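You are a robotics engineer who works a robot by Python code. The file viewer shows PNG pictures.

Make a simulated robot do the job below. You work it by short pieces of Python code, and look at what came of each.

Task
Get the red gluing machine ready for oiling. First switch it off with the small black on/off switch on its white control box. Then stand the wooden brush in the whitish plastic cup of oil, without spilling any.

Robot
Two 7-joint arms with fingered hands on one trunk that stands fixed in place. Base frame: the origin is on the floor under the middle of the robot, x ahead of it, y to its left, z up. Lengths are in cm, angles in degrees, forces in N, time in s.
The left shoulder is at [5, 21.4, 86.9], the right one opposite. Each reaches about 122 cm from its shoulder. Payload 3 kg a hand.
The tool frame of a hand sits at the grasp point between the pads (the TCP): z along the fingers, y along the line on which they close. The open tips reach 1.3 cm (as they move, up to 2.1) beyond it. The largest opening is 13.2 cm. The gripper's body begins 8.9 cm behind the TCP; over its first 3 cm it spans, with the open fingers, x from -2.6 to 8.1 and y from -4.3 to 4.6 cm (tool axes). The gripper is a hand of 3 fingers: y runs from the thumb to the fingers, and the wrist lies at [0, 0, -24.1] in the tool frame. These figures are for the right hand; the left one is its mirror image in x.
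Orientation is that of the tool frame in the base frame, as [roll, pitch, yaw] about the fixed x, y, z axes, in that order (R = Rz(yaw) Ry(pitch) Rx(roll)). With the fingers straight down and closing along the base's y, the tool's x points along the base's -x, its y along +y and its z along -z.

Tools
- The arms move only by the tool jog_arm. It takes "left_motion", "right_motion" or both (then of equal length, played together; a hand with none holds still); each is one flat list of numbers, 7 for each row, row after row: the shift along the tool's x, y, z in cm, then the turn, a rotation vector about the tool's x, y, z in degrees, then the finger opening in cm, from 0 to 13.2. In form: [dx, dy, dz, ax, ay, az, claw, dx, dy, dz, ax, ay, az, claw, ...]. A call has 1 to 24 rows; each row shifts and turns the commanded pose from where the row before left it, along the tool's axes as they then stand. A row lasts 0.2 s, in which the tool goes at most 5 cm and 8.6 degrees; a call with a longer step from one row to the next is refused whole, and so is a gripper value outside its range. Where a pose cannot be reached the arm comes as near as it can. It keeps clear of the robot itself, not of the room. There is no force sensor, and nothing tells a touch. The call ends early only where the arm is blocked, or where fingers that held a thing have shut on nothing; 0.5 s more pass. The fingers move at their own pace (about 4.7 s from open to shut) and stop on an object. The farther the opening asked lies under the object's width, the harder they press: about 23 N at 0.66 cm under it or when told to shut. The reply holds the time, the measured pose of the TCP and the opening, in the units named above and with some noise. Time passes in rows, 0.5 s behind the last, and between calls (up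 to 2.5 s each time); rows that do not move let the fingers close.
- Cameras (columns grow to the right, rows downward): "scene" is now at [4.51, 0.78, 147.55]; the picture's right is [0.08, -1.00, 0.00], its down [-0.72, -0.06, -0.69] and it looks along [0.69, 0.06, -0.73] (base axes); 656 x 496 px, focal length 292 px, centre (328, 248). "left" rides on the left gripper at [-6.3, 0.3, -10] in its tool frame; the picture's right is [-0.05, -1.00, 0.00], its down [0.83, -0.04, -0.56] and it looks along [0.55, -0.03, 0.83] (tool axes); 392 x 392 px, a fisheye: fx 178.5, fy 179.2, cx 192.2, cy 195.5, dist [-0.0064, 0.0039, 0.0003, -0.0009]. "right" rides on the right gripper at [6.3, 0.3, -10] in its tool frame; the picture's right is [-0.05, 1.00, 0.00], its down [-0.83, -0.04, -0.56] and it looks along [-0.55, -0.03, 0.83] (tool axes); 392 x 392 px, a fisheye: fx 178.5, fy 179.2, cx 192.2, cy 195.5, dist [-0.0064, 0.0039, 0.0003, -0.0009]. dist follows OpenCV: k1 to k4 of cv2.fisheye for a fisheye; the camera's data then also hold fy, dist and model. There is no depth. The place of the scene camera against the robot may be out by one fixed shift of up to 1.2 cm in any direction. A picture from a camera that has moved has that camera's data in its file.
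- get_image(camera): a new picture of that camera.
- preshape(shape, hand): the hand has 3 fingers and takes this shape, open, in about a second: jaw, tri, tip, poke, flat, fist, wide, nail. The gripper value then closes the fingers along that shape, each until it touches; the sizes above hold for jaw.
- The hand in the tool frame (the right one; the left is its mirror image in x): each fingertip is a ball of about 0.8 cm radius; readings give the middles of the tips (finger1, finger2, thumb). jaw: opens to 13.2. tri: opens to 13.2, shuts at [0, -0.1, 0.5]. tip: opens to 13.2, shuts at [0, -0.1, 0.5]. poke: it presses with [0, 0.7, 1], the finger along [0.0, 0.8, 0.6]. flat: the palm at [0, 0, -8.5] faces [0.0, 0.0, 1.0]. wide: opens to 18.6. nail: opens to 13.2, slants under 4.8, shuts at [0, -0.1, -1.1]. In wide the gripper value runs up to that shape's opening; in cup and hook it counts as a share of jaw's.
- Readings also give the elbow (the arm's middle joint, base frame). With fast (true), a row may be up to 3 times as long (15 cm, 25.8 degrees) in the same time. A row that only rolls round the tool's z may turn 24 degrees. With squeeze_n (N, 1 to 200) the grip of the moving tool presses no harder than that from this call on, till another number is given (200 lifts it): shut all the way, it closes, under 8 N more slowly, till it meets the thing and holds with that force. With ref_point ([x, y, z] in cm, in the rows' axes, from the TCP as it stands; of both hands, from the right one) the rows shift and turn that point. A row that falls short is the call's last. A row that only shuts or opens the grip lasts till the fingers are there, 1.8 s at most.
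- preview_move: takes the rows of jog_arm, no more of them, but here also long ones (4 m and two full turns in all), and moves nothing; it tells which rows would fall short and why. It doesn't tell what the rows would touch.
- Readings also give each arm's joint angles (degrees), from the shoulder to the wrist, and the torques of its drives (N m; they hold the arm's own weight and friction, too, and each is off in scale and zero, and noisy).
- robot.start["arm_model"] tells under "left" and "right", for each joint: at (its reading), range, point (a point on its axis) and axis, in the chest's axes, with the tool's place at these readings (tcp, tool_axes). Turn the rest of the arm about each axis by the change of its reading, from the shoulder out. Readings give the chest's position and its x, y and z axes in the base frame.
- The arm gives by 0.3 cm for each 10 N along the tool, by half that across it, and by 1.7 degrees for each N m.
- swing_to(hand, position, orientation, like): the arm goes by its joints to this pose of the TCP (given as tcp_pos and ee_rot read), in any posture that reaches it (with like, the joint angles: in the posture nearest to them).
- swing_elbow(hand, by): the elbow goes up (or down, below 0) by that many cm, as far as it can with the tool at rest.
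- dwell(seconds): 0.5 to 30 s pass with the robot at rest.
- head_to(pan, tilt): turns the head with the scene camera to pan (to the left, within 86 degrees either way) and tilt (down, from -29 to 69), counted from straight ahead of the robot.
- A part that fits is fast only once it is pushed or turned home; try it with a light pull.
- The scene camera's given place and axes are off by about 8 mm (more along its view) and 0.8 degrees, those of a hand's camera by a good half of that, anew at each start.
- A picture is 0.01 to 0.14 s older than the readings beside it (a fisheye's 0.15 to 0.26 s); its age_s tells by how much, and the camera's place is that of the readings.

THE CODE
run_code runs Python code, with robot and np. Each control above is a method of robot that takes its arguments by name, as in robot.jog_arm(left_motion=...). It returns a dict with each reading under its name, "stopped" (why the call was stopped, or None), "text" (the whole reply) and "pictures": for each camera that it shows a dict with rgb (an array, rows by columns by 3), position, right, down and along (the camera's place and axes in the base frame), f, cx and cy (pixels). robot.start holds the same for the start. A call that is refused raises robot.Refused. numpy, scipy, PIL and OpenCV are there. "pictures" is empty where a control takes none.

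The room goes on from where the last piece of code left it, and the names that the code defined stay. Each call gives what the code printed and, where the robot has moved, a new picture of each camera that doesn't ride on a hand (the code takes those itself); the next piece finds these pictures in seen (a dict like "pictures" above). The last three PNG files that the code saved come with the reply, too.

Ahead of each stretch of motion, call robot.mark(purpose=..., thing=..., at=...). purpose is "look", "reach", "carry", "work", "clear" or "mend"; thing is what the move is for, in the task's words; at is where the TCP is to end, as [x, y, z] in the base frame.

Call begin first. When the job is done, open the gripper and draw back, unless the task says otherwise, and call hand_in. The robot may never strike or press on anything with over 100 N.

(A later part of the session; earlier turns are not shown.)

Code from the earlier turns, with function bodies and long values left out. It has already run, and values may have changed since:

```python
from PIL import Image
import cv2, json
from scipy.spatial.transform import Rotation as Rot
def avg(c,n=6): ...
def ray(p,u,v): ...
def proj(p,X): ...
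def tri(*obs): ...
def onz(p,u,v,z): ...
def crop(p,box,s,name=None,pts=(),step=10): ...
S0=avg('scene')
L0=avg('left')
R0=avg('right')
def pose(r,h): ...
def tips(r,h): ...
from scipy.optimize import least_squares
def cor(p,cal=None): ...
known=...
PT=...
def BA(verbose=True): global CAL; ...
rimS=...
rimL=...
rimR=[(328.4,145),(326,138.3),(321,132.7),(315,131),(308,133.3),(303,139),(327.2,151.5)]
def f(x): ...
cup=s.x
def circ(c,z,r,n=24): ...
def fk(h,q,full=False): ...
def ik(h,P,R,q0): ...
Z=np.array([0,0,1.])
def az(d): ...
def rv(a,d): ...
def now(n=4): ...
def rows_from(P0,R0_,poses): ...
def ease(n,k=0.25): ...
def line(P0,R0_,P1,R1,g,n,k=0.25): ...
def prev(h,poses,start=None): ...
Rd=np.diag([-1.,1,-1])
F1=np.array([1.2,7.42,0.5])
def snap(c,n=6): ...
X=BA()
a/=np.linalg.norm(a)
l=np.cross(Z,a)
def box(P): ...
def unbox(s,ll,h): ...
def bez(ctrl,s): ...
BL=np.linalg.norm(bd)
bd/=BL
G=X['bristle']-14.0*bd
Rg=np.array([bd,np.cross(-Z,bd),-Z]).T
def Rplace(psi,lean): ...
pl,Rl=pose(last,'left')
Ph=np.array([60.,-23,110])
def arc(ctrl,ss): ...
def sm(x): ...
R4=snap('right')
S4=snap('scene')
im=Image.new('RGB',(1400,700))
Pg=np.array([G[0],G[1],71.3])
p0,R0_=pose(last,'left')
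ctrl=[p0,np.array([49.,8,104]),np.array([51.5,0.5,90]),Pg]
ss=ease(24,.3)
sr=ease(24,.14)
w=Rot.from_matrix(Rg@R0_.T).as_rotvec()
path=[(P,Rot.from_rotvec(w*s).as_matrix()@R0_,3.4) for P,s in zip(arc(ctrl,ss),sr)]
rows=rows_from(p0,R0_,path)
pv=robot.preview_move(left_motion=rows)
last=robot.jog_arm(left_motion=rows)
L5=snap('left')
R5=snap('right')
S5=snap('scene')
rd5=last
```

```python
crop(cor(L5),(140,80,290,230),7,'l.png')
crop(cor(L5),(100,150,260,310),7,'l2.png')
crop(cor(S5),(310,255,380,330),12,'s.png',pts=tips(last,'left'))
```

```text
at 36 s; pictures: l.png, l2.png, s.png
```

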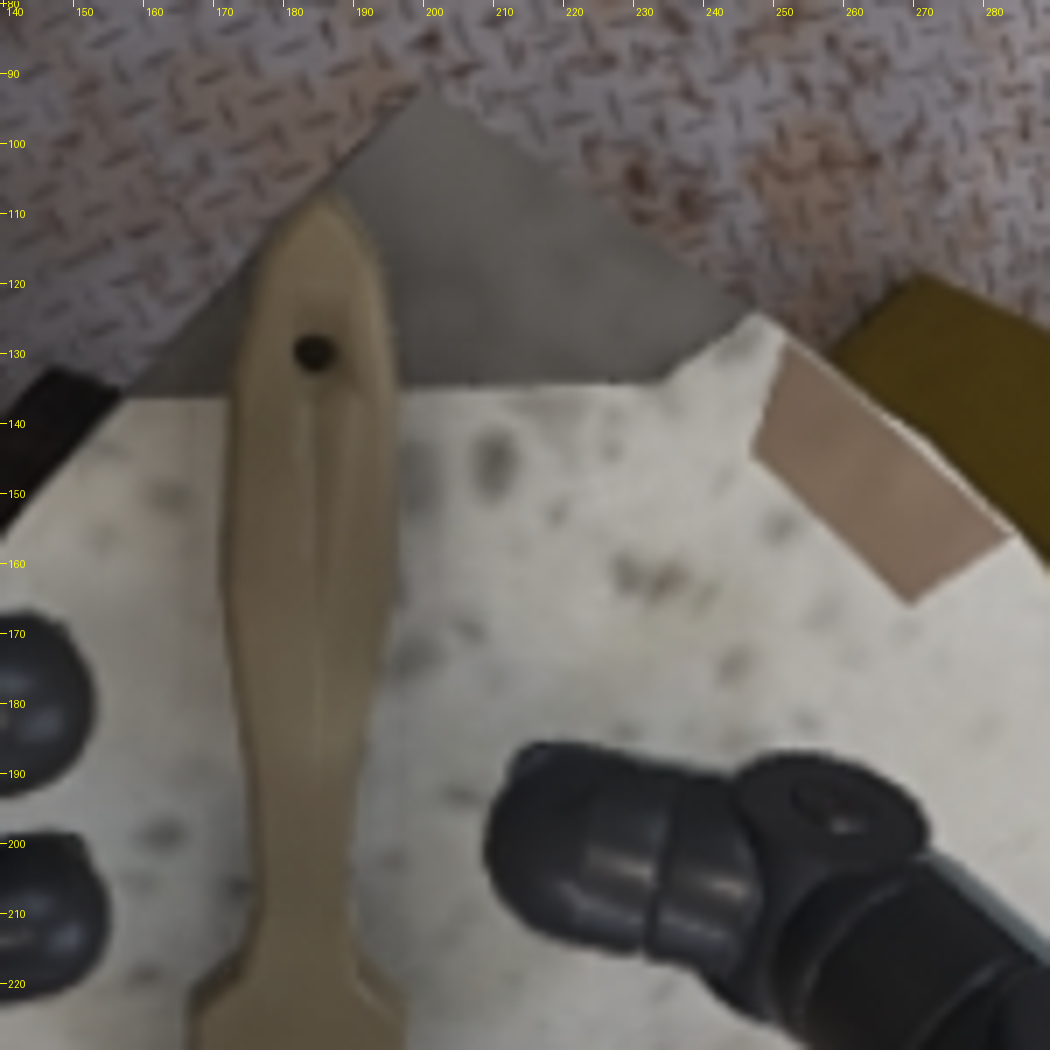

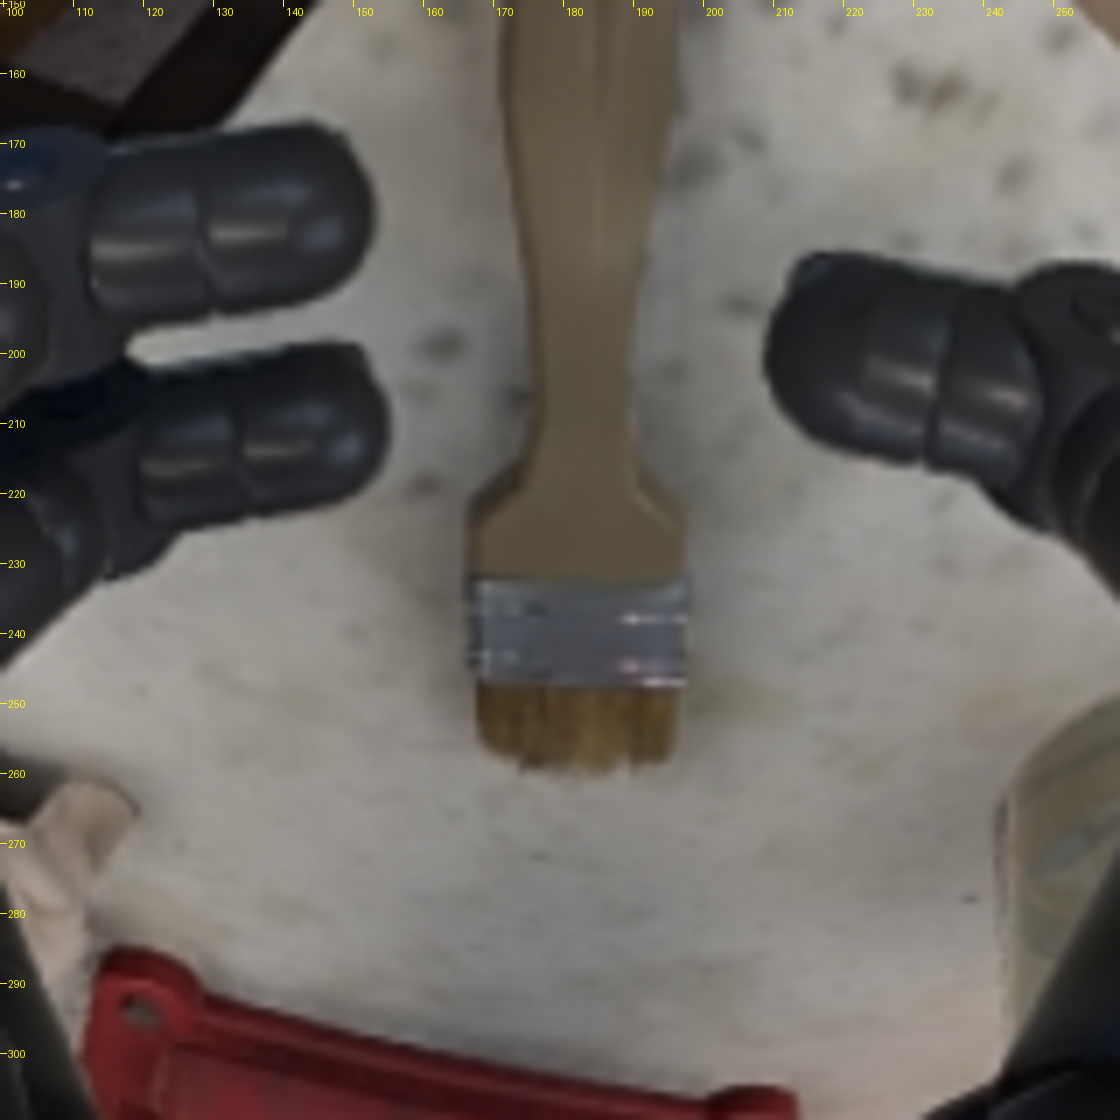

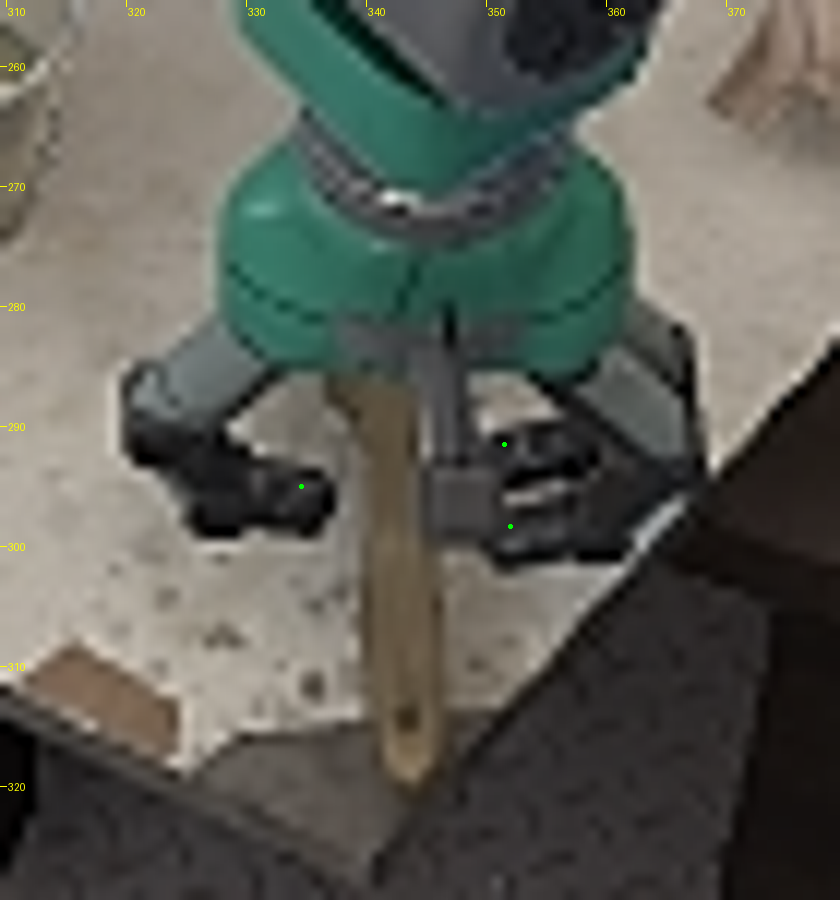

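```python
t5=tips(rd5,'left')
known+=[(L5,t5[0],(139.7,181),1.5),(L5,t5[1],(143.3,211),1.5),(L5,t5[2],(222.3,200.7),1.5),(S5,t5[2],(334.7,296),1)]
PT['hole'].append((L5,184.4,130));PT['htip'].append((L5,185.8,107.3));PT['ferr'].append((L5,182,240));PT['paper'].append((L5,247.7,123.7));PT['patch'].append((L5,269.5,166));PT['tcorner'].append((L5,199.7,91.5));PT['bristle'].append((L5,182,259.5));PT['foot'].append((L5,119.7,294))
PT['b1'].append((L5,180.7,35));PT['b2'].append((L5,241.3,35))
PT['spot']=[(S0,335.6,311.6),(L5,210.2,145.7)]
PT['patch2']=[(S0,324.5,313.3),(L0,233.8,108.3),(L5,246.5,144.3)]
PT['spot2']=[(S0,327.7,307.5),(L5,232,162),(L0,237,102.3)]
X=BA()
L5c=cor(L5); p5,Q5=pose(rd5,'left')
def tray(p,u,v,pp,Q):
    o,d=ray(p,u,v); return Q.T@(o-pp),Q.T@d
for (u,v),(ub,vb),t in zip([(146.5,168),(151,199.5),(213.3,186.3)],[(139.7,181),(143.3,211),(222.3,200.7)],rd5['left_fingertips']):
    o,d=tray(L5c,ub,vb,p5,Q5); B=o+d*(t[0]-o[0])/d[0]
    o,d=tray(L5c,u,v,p5,Q5)
    print(t,B.round(2),[(w,(o+d*(t[0]-w-o[0])/d[0]-B).round(2)) for w in [.4,.55,.7]])
zt=X['hole'][2]-.4
for v,ul,ur in [(140,172,196.3),(150,171,196.3),(160,170.8,196),(170,171.7,194.5),(180,173,192.7),(190,174.7,190.7),(200,175.5,189.5),(240,166.3,198)]:
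    A_=onz(L5c,ul,v,zt);B_=onz(L5c,ur,v,zt); print(v,(Q5.T@((A_+B_)/2-p5)).round(2),np.linalg.norm(A_-B_).round(2))
```

```text
cost 25.56522606052923 115
scene [-0.78  0.07  0.34 -0.46  0.93  1.68]
left [ 0.07  0.15  0.22  0.72  0.05 -0.21]
right [ 0.11 -0.1   0.23 -0.06  0.47  0.4 ]
hole [50.32  0.24 67.09] [0.09 0.06 0.3 ] [[0.1, -0.2], [0.2, -0.2], [0.0, 0.1], [0.1, -0.1]]
htip [48.51  0.1  66.48] [0.07 0.06 0.31] [[-0.3, -0.4], [0.1, 0.1], [-0.6, -0.4], [0.1, 0.0]]
ferr [63.04  1.48 67.  ] [0.16 0.07 0.2 ] [[-0.1, -0.4], [0.5, -0.4], [0.5, -0.2], [-0.0, -0.3]]
paper [49.02  5.74 65.85] [0.07 0.1  0.28] [[0.7, -0.1], [-0.3, 0.0], [-0.5, 0.2], [0.3, -0.0]]
patch [52.55  9.03 66.15] [0.09 0.11 0.23] [[-0.2, -0.3], [0.3, -0.1], [-0.2, 0.2], [0.1, -0.2]]
tcorner [47.05  1.01 65.46] [0.07 0.06 0.31] [[0.1, -0.0], [-1.2, 0.7], [0.6, -0.1], [-0.4, 0.2]]
tleft [61.11 27.76 66.23] [0.25 0.19 0.55] [[-0.2, 0.0], [0.2, -0.1]]
bristle [67.51  1.93 66.68] [0.17 0.09 0.19] [[-0.1, -0.1], [0.3, -0.2], [0.4, -0.0], [-0.1, -0.2]]
FL [96.34 -7.02 89.88] [0.21 0.19 0.2 ] [[-0.1, -0.1], [-0.2, 0.0], [0.0, -0.0]]
FR [ 94.37 -13.65  89.86] [0.23 0.14 0.25] [[0.1, 0.1], [0.1, 0.0], [-0.0, 0.0]]
BR [103.34 -16.48  90.19] [0.65 0.16 0.42] [[0.3, 0.4], [0.2, -0.6], [0.0, 0.4]]
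BL [105.07  -9.69  90.07] [0.43 0.22 0.27] [[0.1, 0.6], [-0.2, -0.8], [0.0, 0.6]]
tbase [ 97.64 -10.48  90.21] [0.27 0.18 0.24] [[0.1, 0.2], [-0.1, -0.0], [0.0, 0.1]]
ttip [ 98.63 -10.65  92.48] [0.3  0.19 0.21] [[-0.0, 0.1], [0.0, 0.2], [0.0, -0.0]]
knob [102.46 -12.42  91.5 ] [0.44 0.19 0.28] [[0.0, -0.1], [0.1, 0.1], [-0.0, -0.1]]
lever [ 99.72  -8.5  100.41] [0.73 0.2  0.35] [[0.0, -0.1], [0.0, -0.1]]
bolt [86.79 -6.76 94.29] [0.48 0.18 0.35] [[0.0, 0.1], [0.0, 0.1]]
foot [81.58 -9.24 67.47] [0.28 0.13 0.23] [[-0.1, -0.1], [0.2, 0.1], [-0.1, -0.1]]
b1 [22.85 -7.29  3.16] [0.53 0.24 1.7 ] [[0.1, 0.2], [-0.0, 0.1], [0.1, 0.1]]
b2 [17.27 17.15  2.37] [0.63 0.4  1.77] [[-0.1, 0.2], [0.1, 0.2], [-0.1, -0.0]]
b3 [  4.3  -23.94   2.66] [0.94 0.45 2.1 ] [[-0.0, 0.2], [0.0, 0.2]]
b4 [-5.81 24.74  3.6 ] [1.03 0.6  2.01] [[-0.0, 0.0], [-0.0, 0.0]]
hbase [ 98.31 -10.55  91.57] [0.29 0.19 0.22] [[0.1, -0.0], [-0.0, -0.3], [0.0, 0.1]]
kbase [102.42 -12.42  90.18] [0.44 0.19 0.3 ] [[-0.2, 0.1], [-0.4, 0.1], [0.1, 0.0]]
spot [51.7   2.73 65.96] [0.24 0.12 0.71] [[-0.0, -0.0], [-0.0, -0.0]]
patch2 [50.97  6.11 65.82] [0.09 0.1  0.29] [[-0.0, -0.1], [0.1, -0.3], [0.0, -0.1]]
spot2 [53.08  5.22 65.63] [0.12 0.09 0.31] [[0.2, 0.2], [0.1, 0.1], [0.1, -0.1]]
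[[-1.0, 0.0], [0.1, 0.7], [-0.5, -0.1], [0.2, 0.0], [0.5, 0.1], [0.4, -0.2], [0.2, 1.2], [1.0, 1.8], [0.0, 1.5], [1.1, -1.7], [-0.5, -0.5], [-1.8, 0.7], [-0.4, -1.2], [-0.2, 0.5], [0.7, -0.5], [0.1, 0.1]]
[-1.19, 2.52, -1.07] [-1.19  2.46 -1.21] [(0.4, array([-0.4 , -0.24,  0.95])), (0.55, array([-0.55, -0.32,  0.63])), (0.7, array([-0.7 , -0.4 ,  0.31]))]
[1.22, 2.54, -1.05] [ 1.22  2.54 -1.  ] [(0.4, array([-0.4 , -0.42,  0.8 ])), (0.55, array([-0.55, -0.47,  0.59])), (0.7, array([-0.7 , -0.52,  0.38]))]
[-0.04, -2.6, -1.19] [-0.04 -2.55 -1.24] [(0.4, array([-0.4 ,  0.5 ,  1.02])), (0.55, array([-0.55,  0.55,  0.76])), (0.7, array([-0.7 ,  0.59,  0.5 ]))]
140 [-2.03  0.06  4.65] 2.07
150 [-1.12  0.08  4.66] 2.21
160 [-0.17  0.07  4.66] 2.26
170 [0.82 0.07 4.66] 2.09
180 [1.87 0.07 4.67] 1.87
190 [2.98 0.06 4.67] 1.57
200 [4.18 0.06 4.67] 1.42
240 [1.02e+01 1.00e-02 4.70e+00] 3.91
at 36 s; pictures: none, as the robot has not moved
```

```python
p0,R0_=pose(last,'left')
Pg=p0+Q5@np.array([-0.4,0.1,0]); Pg[2]=65.65
robot.mark(purpose='reach',thing='wooden brush',at=[float(x) for x in Pg])
path=[(p0+(Pg-p0)*s,Rg,3.4) for s in [.1,.32,.56,.76,.89,.96,1]]
last=robot.jog_arm(left_motion=rows_from(p0,R0_,path))
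def show(r,h='left'): print(r['stopped'],*[(k,r[h+'_'+k]) for k in ['tcp_pos','ee_rot','finger_gap','fingertips','joint angles','joint torques']],sep='\n')
print(Pg); show(last)
L6=snap('left'); rd6=last
crop(cor(L6),(90,70,330,310),4,'l.png',pts=[X[n] for n in ['hole','ferr','paper','patch','patch2','spot','spot2','htip','bristle','tcorner']]+tips(last,'left'),step=10)
```

```text
[52.90118906  0.43280092 65.65      ]
None
('tcp_pos', [52.93, 0.47, 65.83])
('ee_rot', [-179.9, 0.2, 5.5])
('finger_gap', 3.54)
('fingertips', [[-1.19, 2.52, -1.07], [1.22, 2.54, -1.05], [-0.04, -2.6, -1.19]])
('joint angles', [-32.9, 16.7, 13.8, 26.5, -41.4, 9.0, -35.3])
('joint torques', [0.06, -12.35, -1.32, 1.37, 0.2, 0.33, 0.05])
at 37 s; pictures: scene, l.png
```

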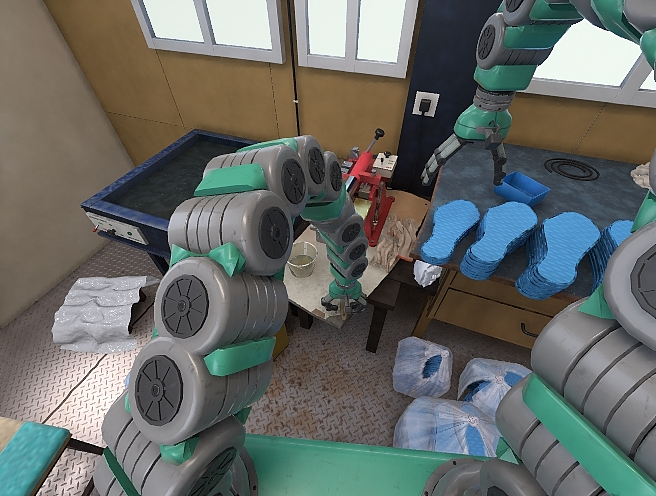

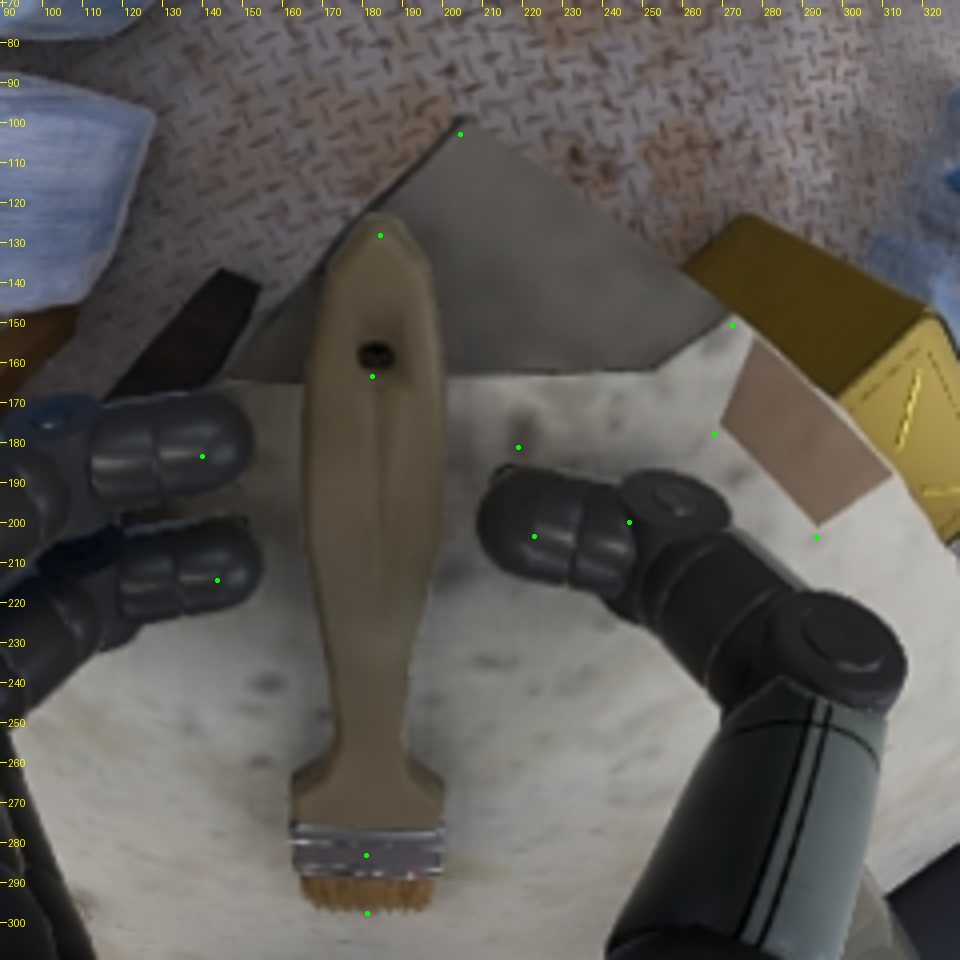

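```python
last=robot.jog_arm(left_motion=[0,0,0,0,0,0,0],squeeze_n=12); show(last)
L7=snap('left'); rd7=last
crop(cor(L7),(90,70,330,310),4,'l.png',pts=tips(last,'left'),step=10)
```

```text
None
('tcp_pos', [52.82, 0.33, 65.69])
('ee_rot', [-179.9, 0.2, 5.5])
('finger_gap', 1.81)
('fingertips', [[-1.17, 1.48, -1.18], [1.2, 1.6, -1.23], [-0.01, -1.9, -1.3]])
('joint angles', [-32.8, 16.7, 13.8, 26.5, -41.4, 8.9, -35.3])
('joint torques', [0.1, -15.13, -1.15, -0.35, 0.08, -0.03, 0.0])
at 39 s; pictures: scene, l.png
```

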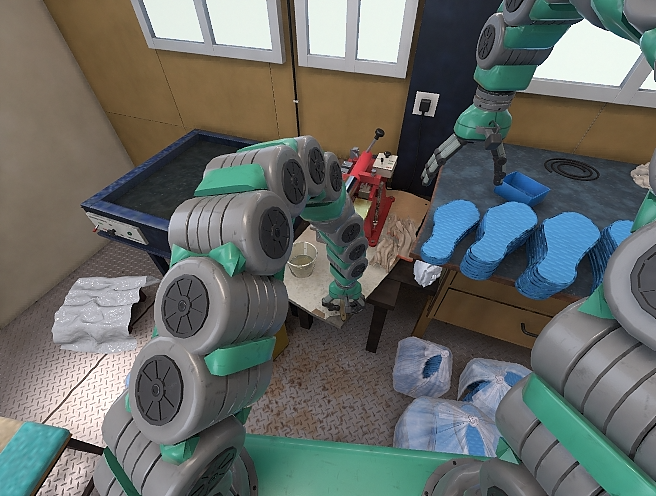

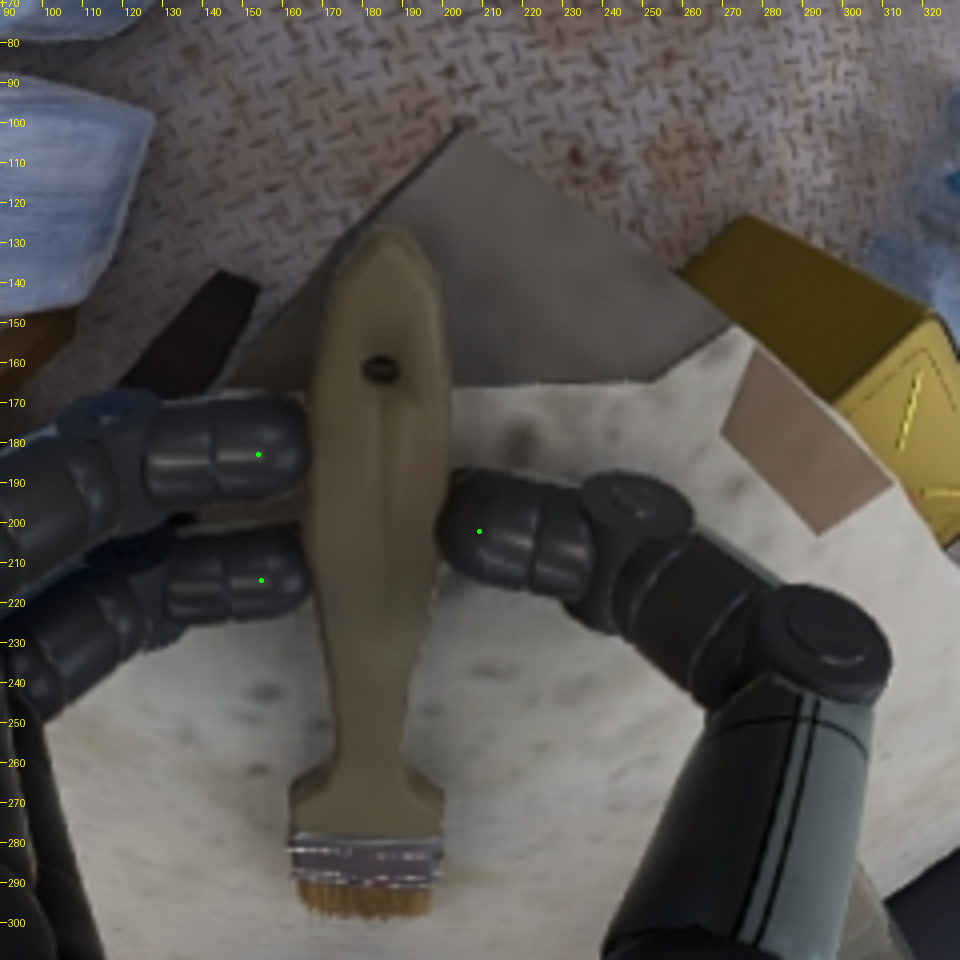

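```python
p0,R0_=pose(last,'left')
robot.mark(purpose='carry',thing='wooden brush',at=[float(x) for x in p0+3.6*Z])
last=robot.jog_arm(left_motion=[0,0,-.4,0,0,0,0]+[0,0,-.8,0,0,0,0]*4); show(last)
L8=snap('left'); rd8=last
crop(cor(L8),(90,70,330,310),4,'l.png',pts=tips(last,'left'),step=10)
crop(cor(L8),(0,0,392,392),2,'l2.png',step=20)
```

```text
None
('tcp_pos', [52.94, 0.49, 69.24])
('ee_rot', [-179.9, 0.2, 5.5])
('finger_gap', 1.76)
('fingertips', [[-1.21, 1.53, -1.16], [1.2, 1.64, -1.08], [0.04, -1.87, -1.24]])
('joint angles', [-33.0, 15.1, 14.5, 26.6, -41.0, 10.4, -36.4])
('joint torques', [-0.7, -16.33, -1.79, -0.87, 0.18, -0.34, -0.03])
at 40 s; pictures: scene, l.png, l2.png
```

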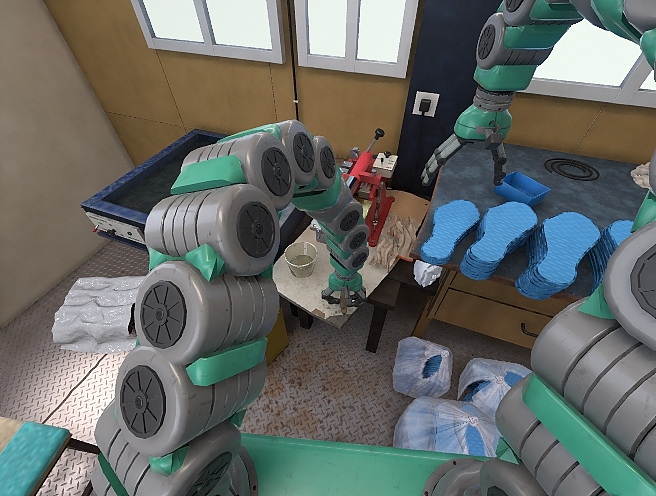

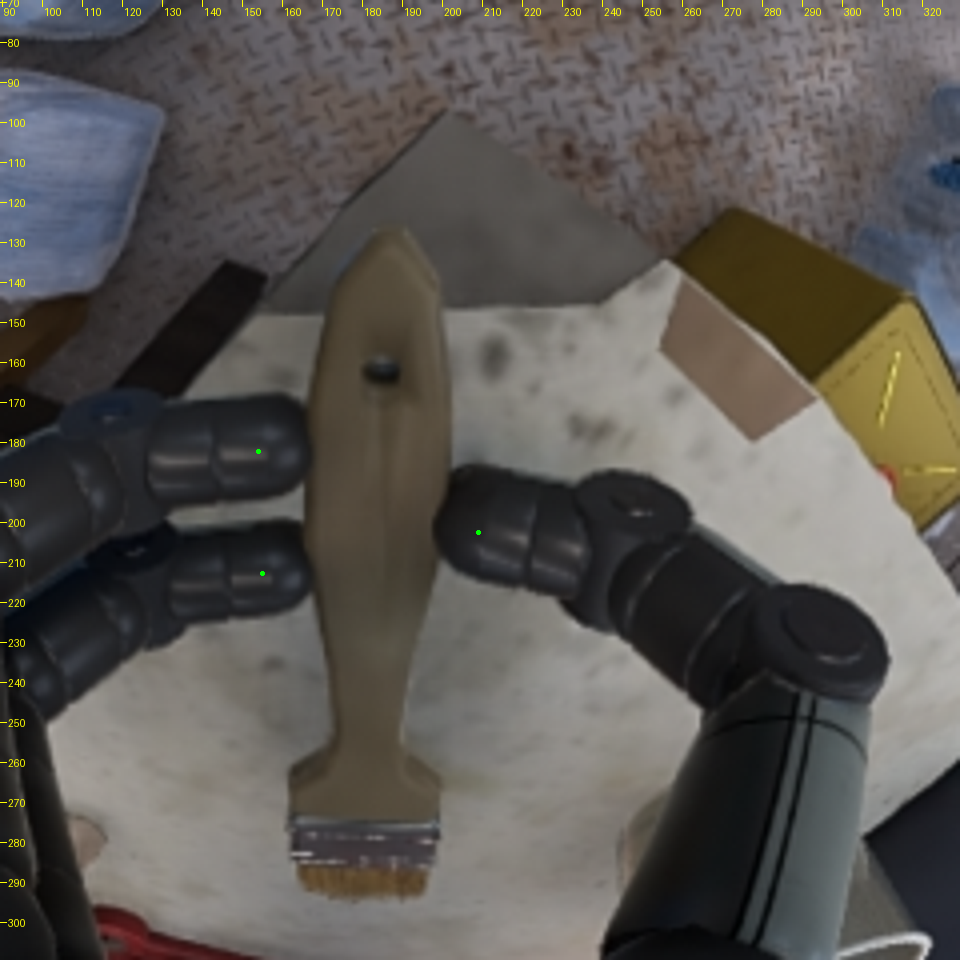

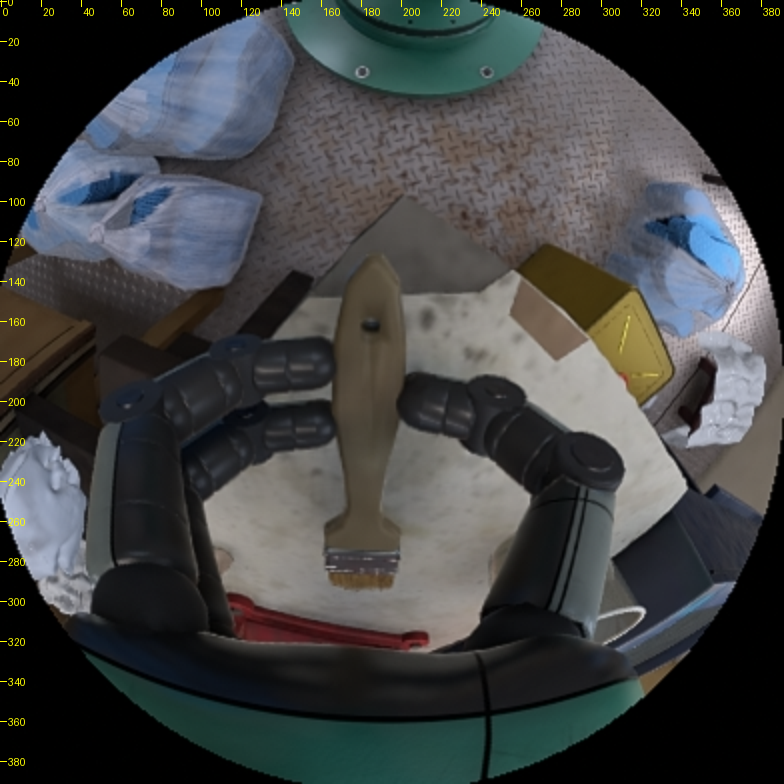

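```python
L9=snap('left')
g=lambda p: cv2.cvtColor(p['rgb'][255:300,155:205],cv2.COLOR_RGB2GRAY).astype(np.float32)
print('creep px',cv2.phaseCorrelate(g(L8),g(L9)))
Sc,Lc,Rc=cor(S0),cor(L0),cor(R0)
def fitrim(obs,x0):
    def f(x):
        r=[]
        for p,ps in obs:
            for u,v in ps:
                o,d=ray(p,u,v); Y=o+d*(x[2]-o[2])/d[2]; r.append(np.linalg.norm(Y[:2]-x[:2])-x[3])
        return r
    s=least_squares(f,x0); return s.x,np.round(s.fun,2)
cup,res=fitrim([(Sc,rimS),(Lc,rimL),(Rc,rimR)],cup); print('cup',cup)
C=tri((Sc,309.7,226.5),(Lc,236.7,45))[0]; print('corner',C,proj(Rc,C))
e1=az(-16.5);e2=az(73.5);C0=np.array([C[0],C[1],0])
def mf(P): d=np.array(P)-C0; return np.array([d@e1,d@e2,d[2]])
def dbox(q,lo,hi): return np.linalg.norm(np.maximum(0,np.maximum(np.array(lo)-q,q-np.array(hi))))
def clear(P):
    q=mf(P)
    d={'plate':dbox(q,[-.5,-14,85.5],[40,0,88]),'tray':dbox(q,[-.7,-14,82],[40,-1.8,87]),'roller':dbox(q,[-.5,-8.5,87],[40,-3,94]),
       'table':P[2]-66,'tank':dbox(q,[-7,16,0],[90,100,74.5]),'bench':dbox(q,[-4,-100,0],[90,-29,92])}
    rr=np.linalg.norm(P[:2]-cup[:2]); zz=np.clip(P[2],66,cup[2]); d['cup']=np.hypot(rr-(3.9+(zz-66)/8.2*1.5),P[2]-zz)
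    return d
hand=[((0,-1.9,-1.2),.9),((0,-3.7,-2),1.1),((0,-5.7,-4),1.2),((0,-4.5,-6.5),1.2)]+[((x,y,z),r) for x in(-1.2,1.2) for y,z,r in [(1.6,-1.2,.9),(3.4,-2,1.1),(5.6,-4,1.2),(4.4,-6.5,1.2)]]+[((0,y,z),3.0) for y in(-1.9,1.9) for z in(-10.5,-12.5)]+[((-6.8,.3,-10.5),2),((0,0,-18),4.5),((0,0,-24),5.5)]
brush=[((x,y,0),.6) for x in (8.5,11.5,14.3) for y in(-1.4,1.6)]+[((x,0,-.7),1.1) for x in(-3.4,0,4)]
def check(path):
    for i,(P,R,g_) in enumerate(path):
        o=[]
        for pts in (hand,brush):
            best=min((v-r,k,t) for t,r in pts for k,v in clear(P+R@np.array(t,float)).items()); o.append((round(float(best[0]),1),best[1],best[2]))
        print(i,P.round(1),o)
Eb=np.array([14.8,0.15,-0.05])
def Ryp(y,p): return rv(Z,y)@Rg@rv([0,1,0],-p)
p0,R0_=pose(last,'left')
YAW,PIT=146,80
Rh=Ryp(YAW,PIT); Eh=np.array([cup[0],cup[1],cup[2]+3.0])+1.8*e2-0.8*e1; Phv=Eh-Rh@Eb
ctrl=[p0,np.array([48,1.5,86.]),np.array([55,21,95.]),Phv]
sr=ease(24,.15); ss=ease(24,.2)
path=[(P,Ryp(YAW*s,PIT*s),0) for P,s in zip(arc(ctrl,ss),sr)]
check(path)
rows=rows_from(p0,R0_,path)
pv=robot.preview_move(left_motion=rows); print(pv['text'])
```

```text
creep px ((0.02330868651963769, 0.47813604941049803), 0.997890398979187)
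cup [67.76552489 15.4190563  74.18295078  5.39665128]
corner [66.63 11.62 87.26] [333.24287042 161.16082168]
0 [52.9  0.5 69.5] [(3.7, 'table', (1.2, 1.6, -1.2)), (2.7, 'table', (14.3, -1.4, 0))]
1 [52.7  0.6 70.1] [(4.4, 'table', (1.2, 1.6, -1.2)), (3.0, 'table', (14.3, -1.4, 0))]
2 [52.4  0.7 71.2] [(4.2, 'roller', (0, 0, -24)), (3.4, 'table', (14.3, -1.4, 0))]
3 [52.1  1.  72.7] [(3.2, 'roller', (0, 0, -24)), (3.2, 'cup', (14.3, -1.4, 0))]
4 [51.7  1.5 74.6] [(3.0, 'roller', (0, 0, -24)), (2.0, 'cup', (14.3, -1.4, 0))]
5 [51.5  2.2 76.6] [(3.6, 'roller', (0, 0, -24)), (1.5, 'cup', (14.3, -1.4, 0))]
6 [51.4  3.1 78.6] [(4.1, 'roller', (0, 0, -18)), (1.1, 'cup', (14.3, 1.6, 0))]
7 [51.4  4.2 80.5] [(4.3, 'tray', (1.2, 5.6, -4)), (1.2, 'cup', (14.3, 1.6, 0))]
8 [51.6  5.3 82.3] [(4.5, 'tray', (1.2, 5.6, -4)), (2.3, 'cup', (14.3, 1.6, 0))]
9 [52.   6.6 84. ] [(4.7, 'tray', (1.2, 5.6, -4)), (3.7, 'cup', (14.3, 1.6, 0))]
10 [52.6  8.  85.5] [(4.9, 'tray', (1.2, 5.6, -4)), (5.2, 'cup', (14.3, 1.6, 0))]
11 [53.3  9.4 87. ] [(5.0, 'roller', (-1.2, 5.6, -4)), (6.6, 'cup', (14.3, 1.6, 0))]
12 [54.2 10.9 88.3] [(5.2, 'roller', (-1.2, 5.6, -4)), (7.7, 'cup', (14.3, 1.6, 0))]
13 [55.3 12.3 89.5] [(6.1, 'roller', (-1.2, 5.6, -4)), (8.4, 'cup', (14.3, 1.6, 0))]
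14 [56.7 13.6 90.5] [(7.1, 'roller', (-1.2, 3.4, -2)), (7.8, 'roller', (-3.4, 0, -0.7))]
15 [58.3 14.8 91.3] [(7.7, 'roller', (-1.2, 3.4, -2)), (7.0, 'roller', (-3.4, 0, -0.7))]
16 [60.1 15.8 91.9] [(7.9, 'plate', (1.2, 1.6, -1.2)), (6.5, 'roller', (-3.4, 0, -0.7))]
17 [62.1 16.5 92.3] [(7.7, 'plate', (1.2, 1.6, -1.2)), (6.4, 'roller', (-3.4, 0, -0.7))]
18 [64.3 16.8 92.4] [(7.0, 'plate', (0, -1.9, -1.2)), (5.4, 'cup', (14.3, 1.6, 0))]
19 [66.3 16.8 92.3] [(5.9, 'plate', (0, -1.9, -1.2)), (4.2, 'cup', (14.3, -1.4, 0))]
20 [67.8 16.5 92.1] [(4.8, 'plate', (0, -3.7, -2)), (3.5, 'cup', (14.3, 1.6, 0))]
21 [68.9 16.3 91.9] [(4.0, 'plate', (0, -3.7, -2)), (3.5, 'cup', (14.3, 1.6, 0))]
22 [69.5 16.1 91.8] [(3.4, 'roller', (0, -5.7, -4)), (3.5, 'cup', (14.3, 1.6, 0))]
23 [69.7 16.  91.7] [(3.1, 'roller', (0, -5.7, -4)), (3.5, 'cup', (14.3, 1.6, 0))]
every row is in reach
left fingertips at the last pose, as now bent (base frame): [[69.7, 17.8, 93.0], [69.4, 18.1, 90.6], [67.8, 15.0, 91.8]]
at 40 s; pictures: scene
```

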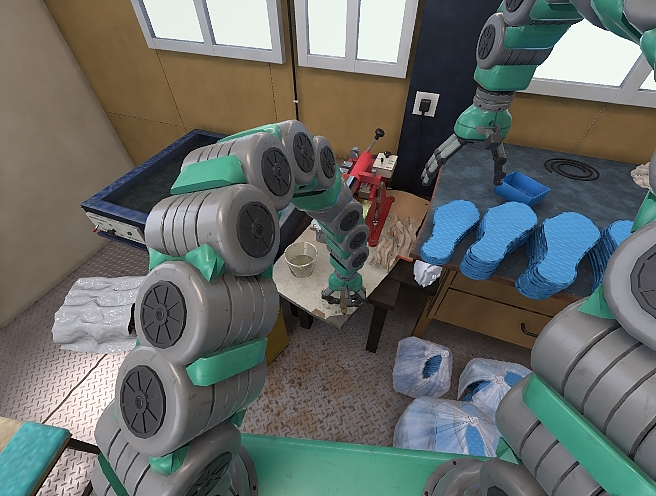

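```python
g=lambda p: cv2.cvtColor(p['rgb'][252:300,156:204],cv2.COLOR_RGB2GRAY).astype(np.float32)
print('creep px',cv2.phaseCorrelate(g(L8),g(snap('left'))))
YAW,PIT=144,82
Rh=Ryp(YAW,PIT); Eh=np.array([cup[0],cup[1],cup[2]+3.0])+1.8*e2-0.8*e1; Phv=Eh-Rh@Eb
ctrl=[p0,np.array([43,-1,83.]),np.array([55,22,96.]),Phv]
sr=ease(24,.15); ss=ease(24,.17)
path=[(P,Ryp(YAW*s,PIT*(0.6*s+0.4*s*s)),0) for P,s in zip(arc(ctrl,ss),sr)]
check(path)
rows=rows_from(p0,R0_,path)
pv=robot.preview_move(left_motion=rows); print(pv['text'])
print('descent'); check([(Phv-d*Z-d/10.7*(0.7*e2-1.0*e1),Rh,0) for d in [2,4,6,8,10.7]])
```

```text
creep px ((-0.023057879915469925, -0.011255804241887546), 1.0079385727230046)
0 [52.8  0.5 69.5] [(3.7, 'table', (1.2, 1.6, -1.2)), (2.8, 'table', (14.3, -1.4, 0))]
1 [52.3  0.4 70.1] [(4.4, 'table', (1.2, 1.6, -1.2)), (3.2, 'table', (14.3, -1.4, 0))]
2 [51.6  0.4 71.3] [(5.4, 'tray', (0, 0, -18)), (3.9, 'table', (14.3, -1.4, 0))]
3 [50.8  0.6 72.9] [(5.8, 'roller', (0, 0, -24)), (3.8, 'cup', (14.3, -1.4, 0))]
4 [50.   1.1 74.9] [(6.1, 'roller', (0, 0, -24)), (3.0, 'cup', (14.3, -1.4, 0))]
5 [49.5  1.9 76.9] [(6.6, 'tray', (1.2, 5.6, -4)), (2.8, 'cup', (14.3, -1.4, 0))]
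6 [49.3  2.9 78.8] [(6.3, 'tray', (1.2, 5.6, -4)), (2.5, 'cup', (14.3, 1.6, 0))]
7 [49.3  4.1 80.6] [(6.4, 'tray', (1.2, 5.6, -4)), (3.2, 'cup', (14.3, 1.6, 0))]
8 [49.6  5.4 82.4] [(6.5, 'tray', (1.2, 5.6, -4)), (4.4, 'cup', (14.3, 1.6, 0))]
9 [50.1  6.7 84. ] [(6.5, 'tray', (1.2, 5.6, -4)), (5.8, 'cup', (14.3, 1.6, 0))]
10 [50.8  8.1 85.5] [(6.6, 'tray', (1.2, 5.6, -4)), (7.3, 'cup', (14.3, 1.6, 0))]
11 [51.7  9.6 86.9] [(6.5, 'roller', (-1.2, 5.6, -4)), (8.5, 'cup', (14.3, 1.6, 0))]
12 [52.8 11.  88.2] [(6.2, 'roller', (-1.2, 5.6, -4)), (9.6, 'cup', (14.3, 1.6, 0))]
13 [54.1 12.3 89.3] [(6.6, 'roller', (-1.2, 5.6, -4)), (10.0, 'roller', (-3.4, 0, -0.7))]
14 [55.5 13.6 90.3] [(7.6, 'roller', (-1.2, 5.6, -4)), (8.9, 'roller', (-3.4, 0, -0.7))]
15 [57.1 14.8 91.2] [(8.0, 'roller', (-1.2, 3.4, -2)), (7.8, 'roller', (-3.4, 0, -0.7))]
16 [58.9 15.8 91.9] [(8.4, 'roller', (-1.2, 1.6, -1.2)), (7.1, 'roller', (-3.4, 0, -0.7))]
17 [60.9 16.6 92.4] [(8.4, 'plate', (1.2, 1.6, -1.2)), (6.8, 'roller', (-3.4, 0, -0.7))]
18 [63.  17.  92.6] [(8.0, 'plate', (0, -1.9, -1.2)), (6.8, 'cup', (14.3, 1.6, 0))]
19 [65.2 17.1 92.6] [(6.7, 'plate', (0, -1.9, -1.2)), (5.0, 'cup', (14.3, 1.6, 0))]
20 [67.  16.9 92.4] [(5.6, 'plate', (0, -3.7, -2)), (3.8, 'cup', (14.3, -1.4, 0))]
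21 [68.3 16.5 92.1] [(4.4, 'plate', (0, -3.7, -2)), (3.5, 'cup', (14.3, 1.6, 0))]
22 [69.  16.3 91.9] [(3.8, 'plate', (0, -3.7, -2)), (3.5, 'cup', (14.3, 1.6, 0))]
23 [69.3 16.2 91.8] [(3.6, 'plate', (0, -3.7, -2)), (3.5, 'cup', (14.3, 1.6, 0))]
Traceback (most recent call last):
  File "code24", line 10, in <module>
    rows=rows_from(p0,R0_,path)
  File "code8", line 16, in rows_from
    assert np.linalg.norm(d)<=5 and np.linalg.norm(w)<=8.6,(d,w)
           ^^^^^^^^^^^^^^^^^^^^^^^^^^^^^^^^^^^^^^^^^^^^^^^
AssertionError: (array([-0.53525984,  2.06254551,  0.44223163]), array([-6.23285823, -5.02468645, -3.2854102 ]))
at 40 s; pictures: none, as the robot has not moved
```

```python
def Rcup(psi,lean,side): return rv(az(psi),-side)@Rplace(psi,lean)
def minclear(P,R,pts): return min((round(float(v-r),1),k) for t,r in pts for k,v in clear(P+R@np.array(t,float)).items())
cc=np.array([cup[0],cup[1],0])
for psi in [-20,-30,-40]:
    for side in [0,6,10]:
        u=az(psi);lf=az(psi+90)
        R=Rcup(psi,6,side)
        d=min(minclear(cc+1.0*lf+z*Z-R@Eb,R,hand) for z in np.linspace(66.4,77,12))
        R2_=Rcup(psi,23,side); P2=cc+0.9*lf+1.0*u+66.5*Z-R2_@Eb
        print(psi,side,d,minclear(P2,R2_,hand),P2.round(1),minclear(P2,R2_,brush[6:]))
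```

```text
-20 0 (0.0, 'plate') (-0.5, 'tray') [74.4 13.8 80.1] (1.5, 'cup')
-20 6 (1.0, 'plate') (1.0, 'tray') [74.9 15.1 80. ] (1.4, 'cup')
-20 10 (1.6, 'plate') (2.1, 'tray') [75.2 16.  79.9] (1.3, 'cup')
-30 0 (0.3, 'plate') (-0.8, 'tray') [74.1 12.7 80.1] (1.5, 'cup')
-30 6 (1.7, 'plate') (0.6, 'tray') [74.8 13.9 80. ] (1.4, 'cup')
-30 10 (2.2, 'plate') (1.7, 'tray') [75.2 14.7 79.9] (1.3, 'cup')
-40 0 (0.7, 'plate') (-0.9, 'tray') [73.5 11.6 80.1] (1.5, 'cup')
-40 6 (1.9, 'plate') (0.3, 'tray') [74.4 12.7 80. ] (1.4, 'cup')
-40 10 (2.7, 'plate') (1.3, 'tray') [75.  13.4 79.9] (1.3, 'cup')
at 40 s; pictures: none, as the robot has not moved
```

```python
PSI=-36; YAW=PSI+180-5.48; PIT=85; SIDE=9
def Rpath(s): return rv(az(PSI),-SIDE*s*s)@Ryp(YAW*s,PIT*(0.65*s+0.35*s*s))
Rh=Rpath(1); print(np.abs(Rh-Rcup(PSI,90-PIT,SIDE)).max())
tt=np.linspace(0,1,200); Rs=[Rpath(t) for t in tt]
La=np.r_[0,np.cumsum([np.degrees(Rot.from_matrix(Rs[i].T@Rs[i+1]).magnitude()) for i in range(199)])]; print(La[-1])
Eh=cc+1.0*az(PSI+90)+(cup[2]+3)*Z; Phv=Eh-Rh@Eb
ctrl=[p0,np.array([43,-1,83.]),np.array([55,23,96.]),Phv]
path=[(P,Rpath(np.interp(s*La[-1],La,tt)),0) for P,s in zip(arc(ctrl,ease(24,.17)),ease(24,.15))]
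print([(minclear(P,R,hand)[0],minclear(P,R,brush)[0]) for P,R,_ in path])
rows=rows_from(p0,R0_,path)
pv=robot.preview_move(left_motion=rows); print(pv['text']); assert 'short' not in pv['text']
assert min(min(minclear(P,R,hand)[0],minclear(P,R,brush)[0]) for P,R,_ in path)>2.2
robot.mark(purpose='carry',thing='wooden brush',at=[float(x) for x in Phv])
last=robot.jog_arm(left_motion=rows); show(last); print(Phv,last['left_elbow'])
L10=snap('left');R10=snap('right');S10=snap('scene'); rd10=last
p,R=pose(last,'left')
bp=[p+R@(Eb+[0,y,0]) for y in(-1.9,0,1.9)]
crop(cor(L10),(0,0,392,392),3,'l.png',pts=circ(cup,cup[2],cup[3])+bp+[C],step=20)
crop(cor(S10),(250,180,350,290),9,'s.png',pts=circ(cup,cup[2],cup[3])+bp+[C])
crop(cor(R10),(280,100,392,212),8,'r.png',pts=circ(cup,cup[2],cup[3])+bp+[C])
```

```text
1.5620426854989766e-05
166.34198853854988
[(3.8, 2.8), (4.4, 3.1), (5.3, 3.8), (5.3, 3.8), (5.5, 3.0), (6.1, 3.0), (6.3, 2.5), (6.4, 3.2), (6.5, 4.3), (6.5, 5.7), (6.5, 7.0), (6.3, 8.1), (6.3, 8.9), (7.2, 9.3), (7.9, 8.6), (8.3, 7.9), (8.6, 7.6), (8.5, 6.8), (8.1, 5.3), (7.2, 3.9), (6.2, 3.5), (5.3, 3.8), (4.9, 3.8), (4.8, 3.8)]
every row is in reach
left fingertips at the last pose, as now bent (base frame): [[70.9, 19.2, 92.7], [70.6, 19.1, 90.3], [68.6, 16.4, 92.0]]
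None
('tcp_pos', [70.64, 17.33, 91.81])
('ee_rot', [-117.9, 79.7, -154.3])
('finger_gap', 1.72)
('fingertips', [[-1.21, 1.53, -1.16], [1.2, 1.64, -1.08], [0.04, -1.87, -1.24]])
('joint angles', [9.5, 14.9, 36.0, 31.4, 78.3, 13.3, -86.2])
('joint torques', [-0.68, -14.52, -1.66, 2.13, -0.06, 1.14, 0.1])
[70.70534139 17.18611268 91.7642782 ] [33.2, 47.12, 109.81]
at 46 s; pictures: scene, l.png, s.png, r.png
```

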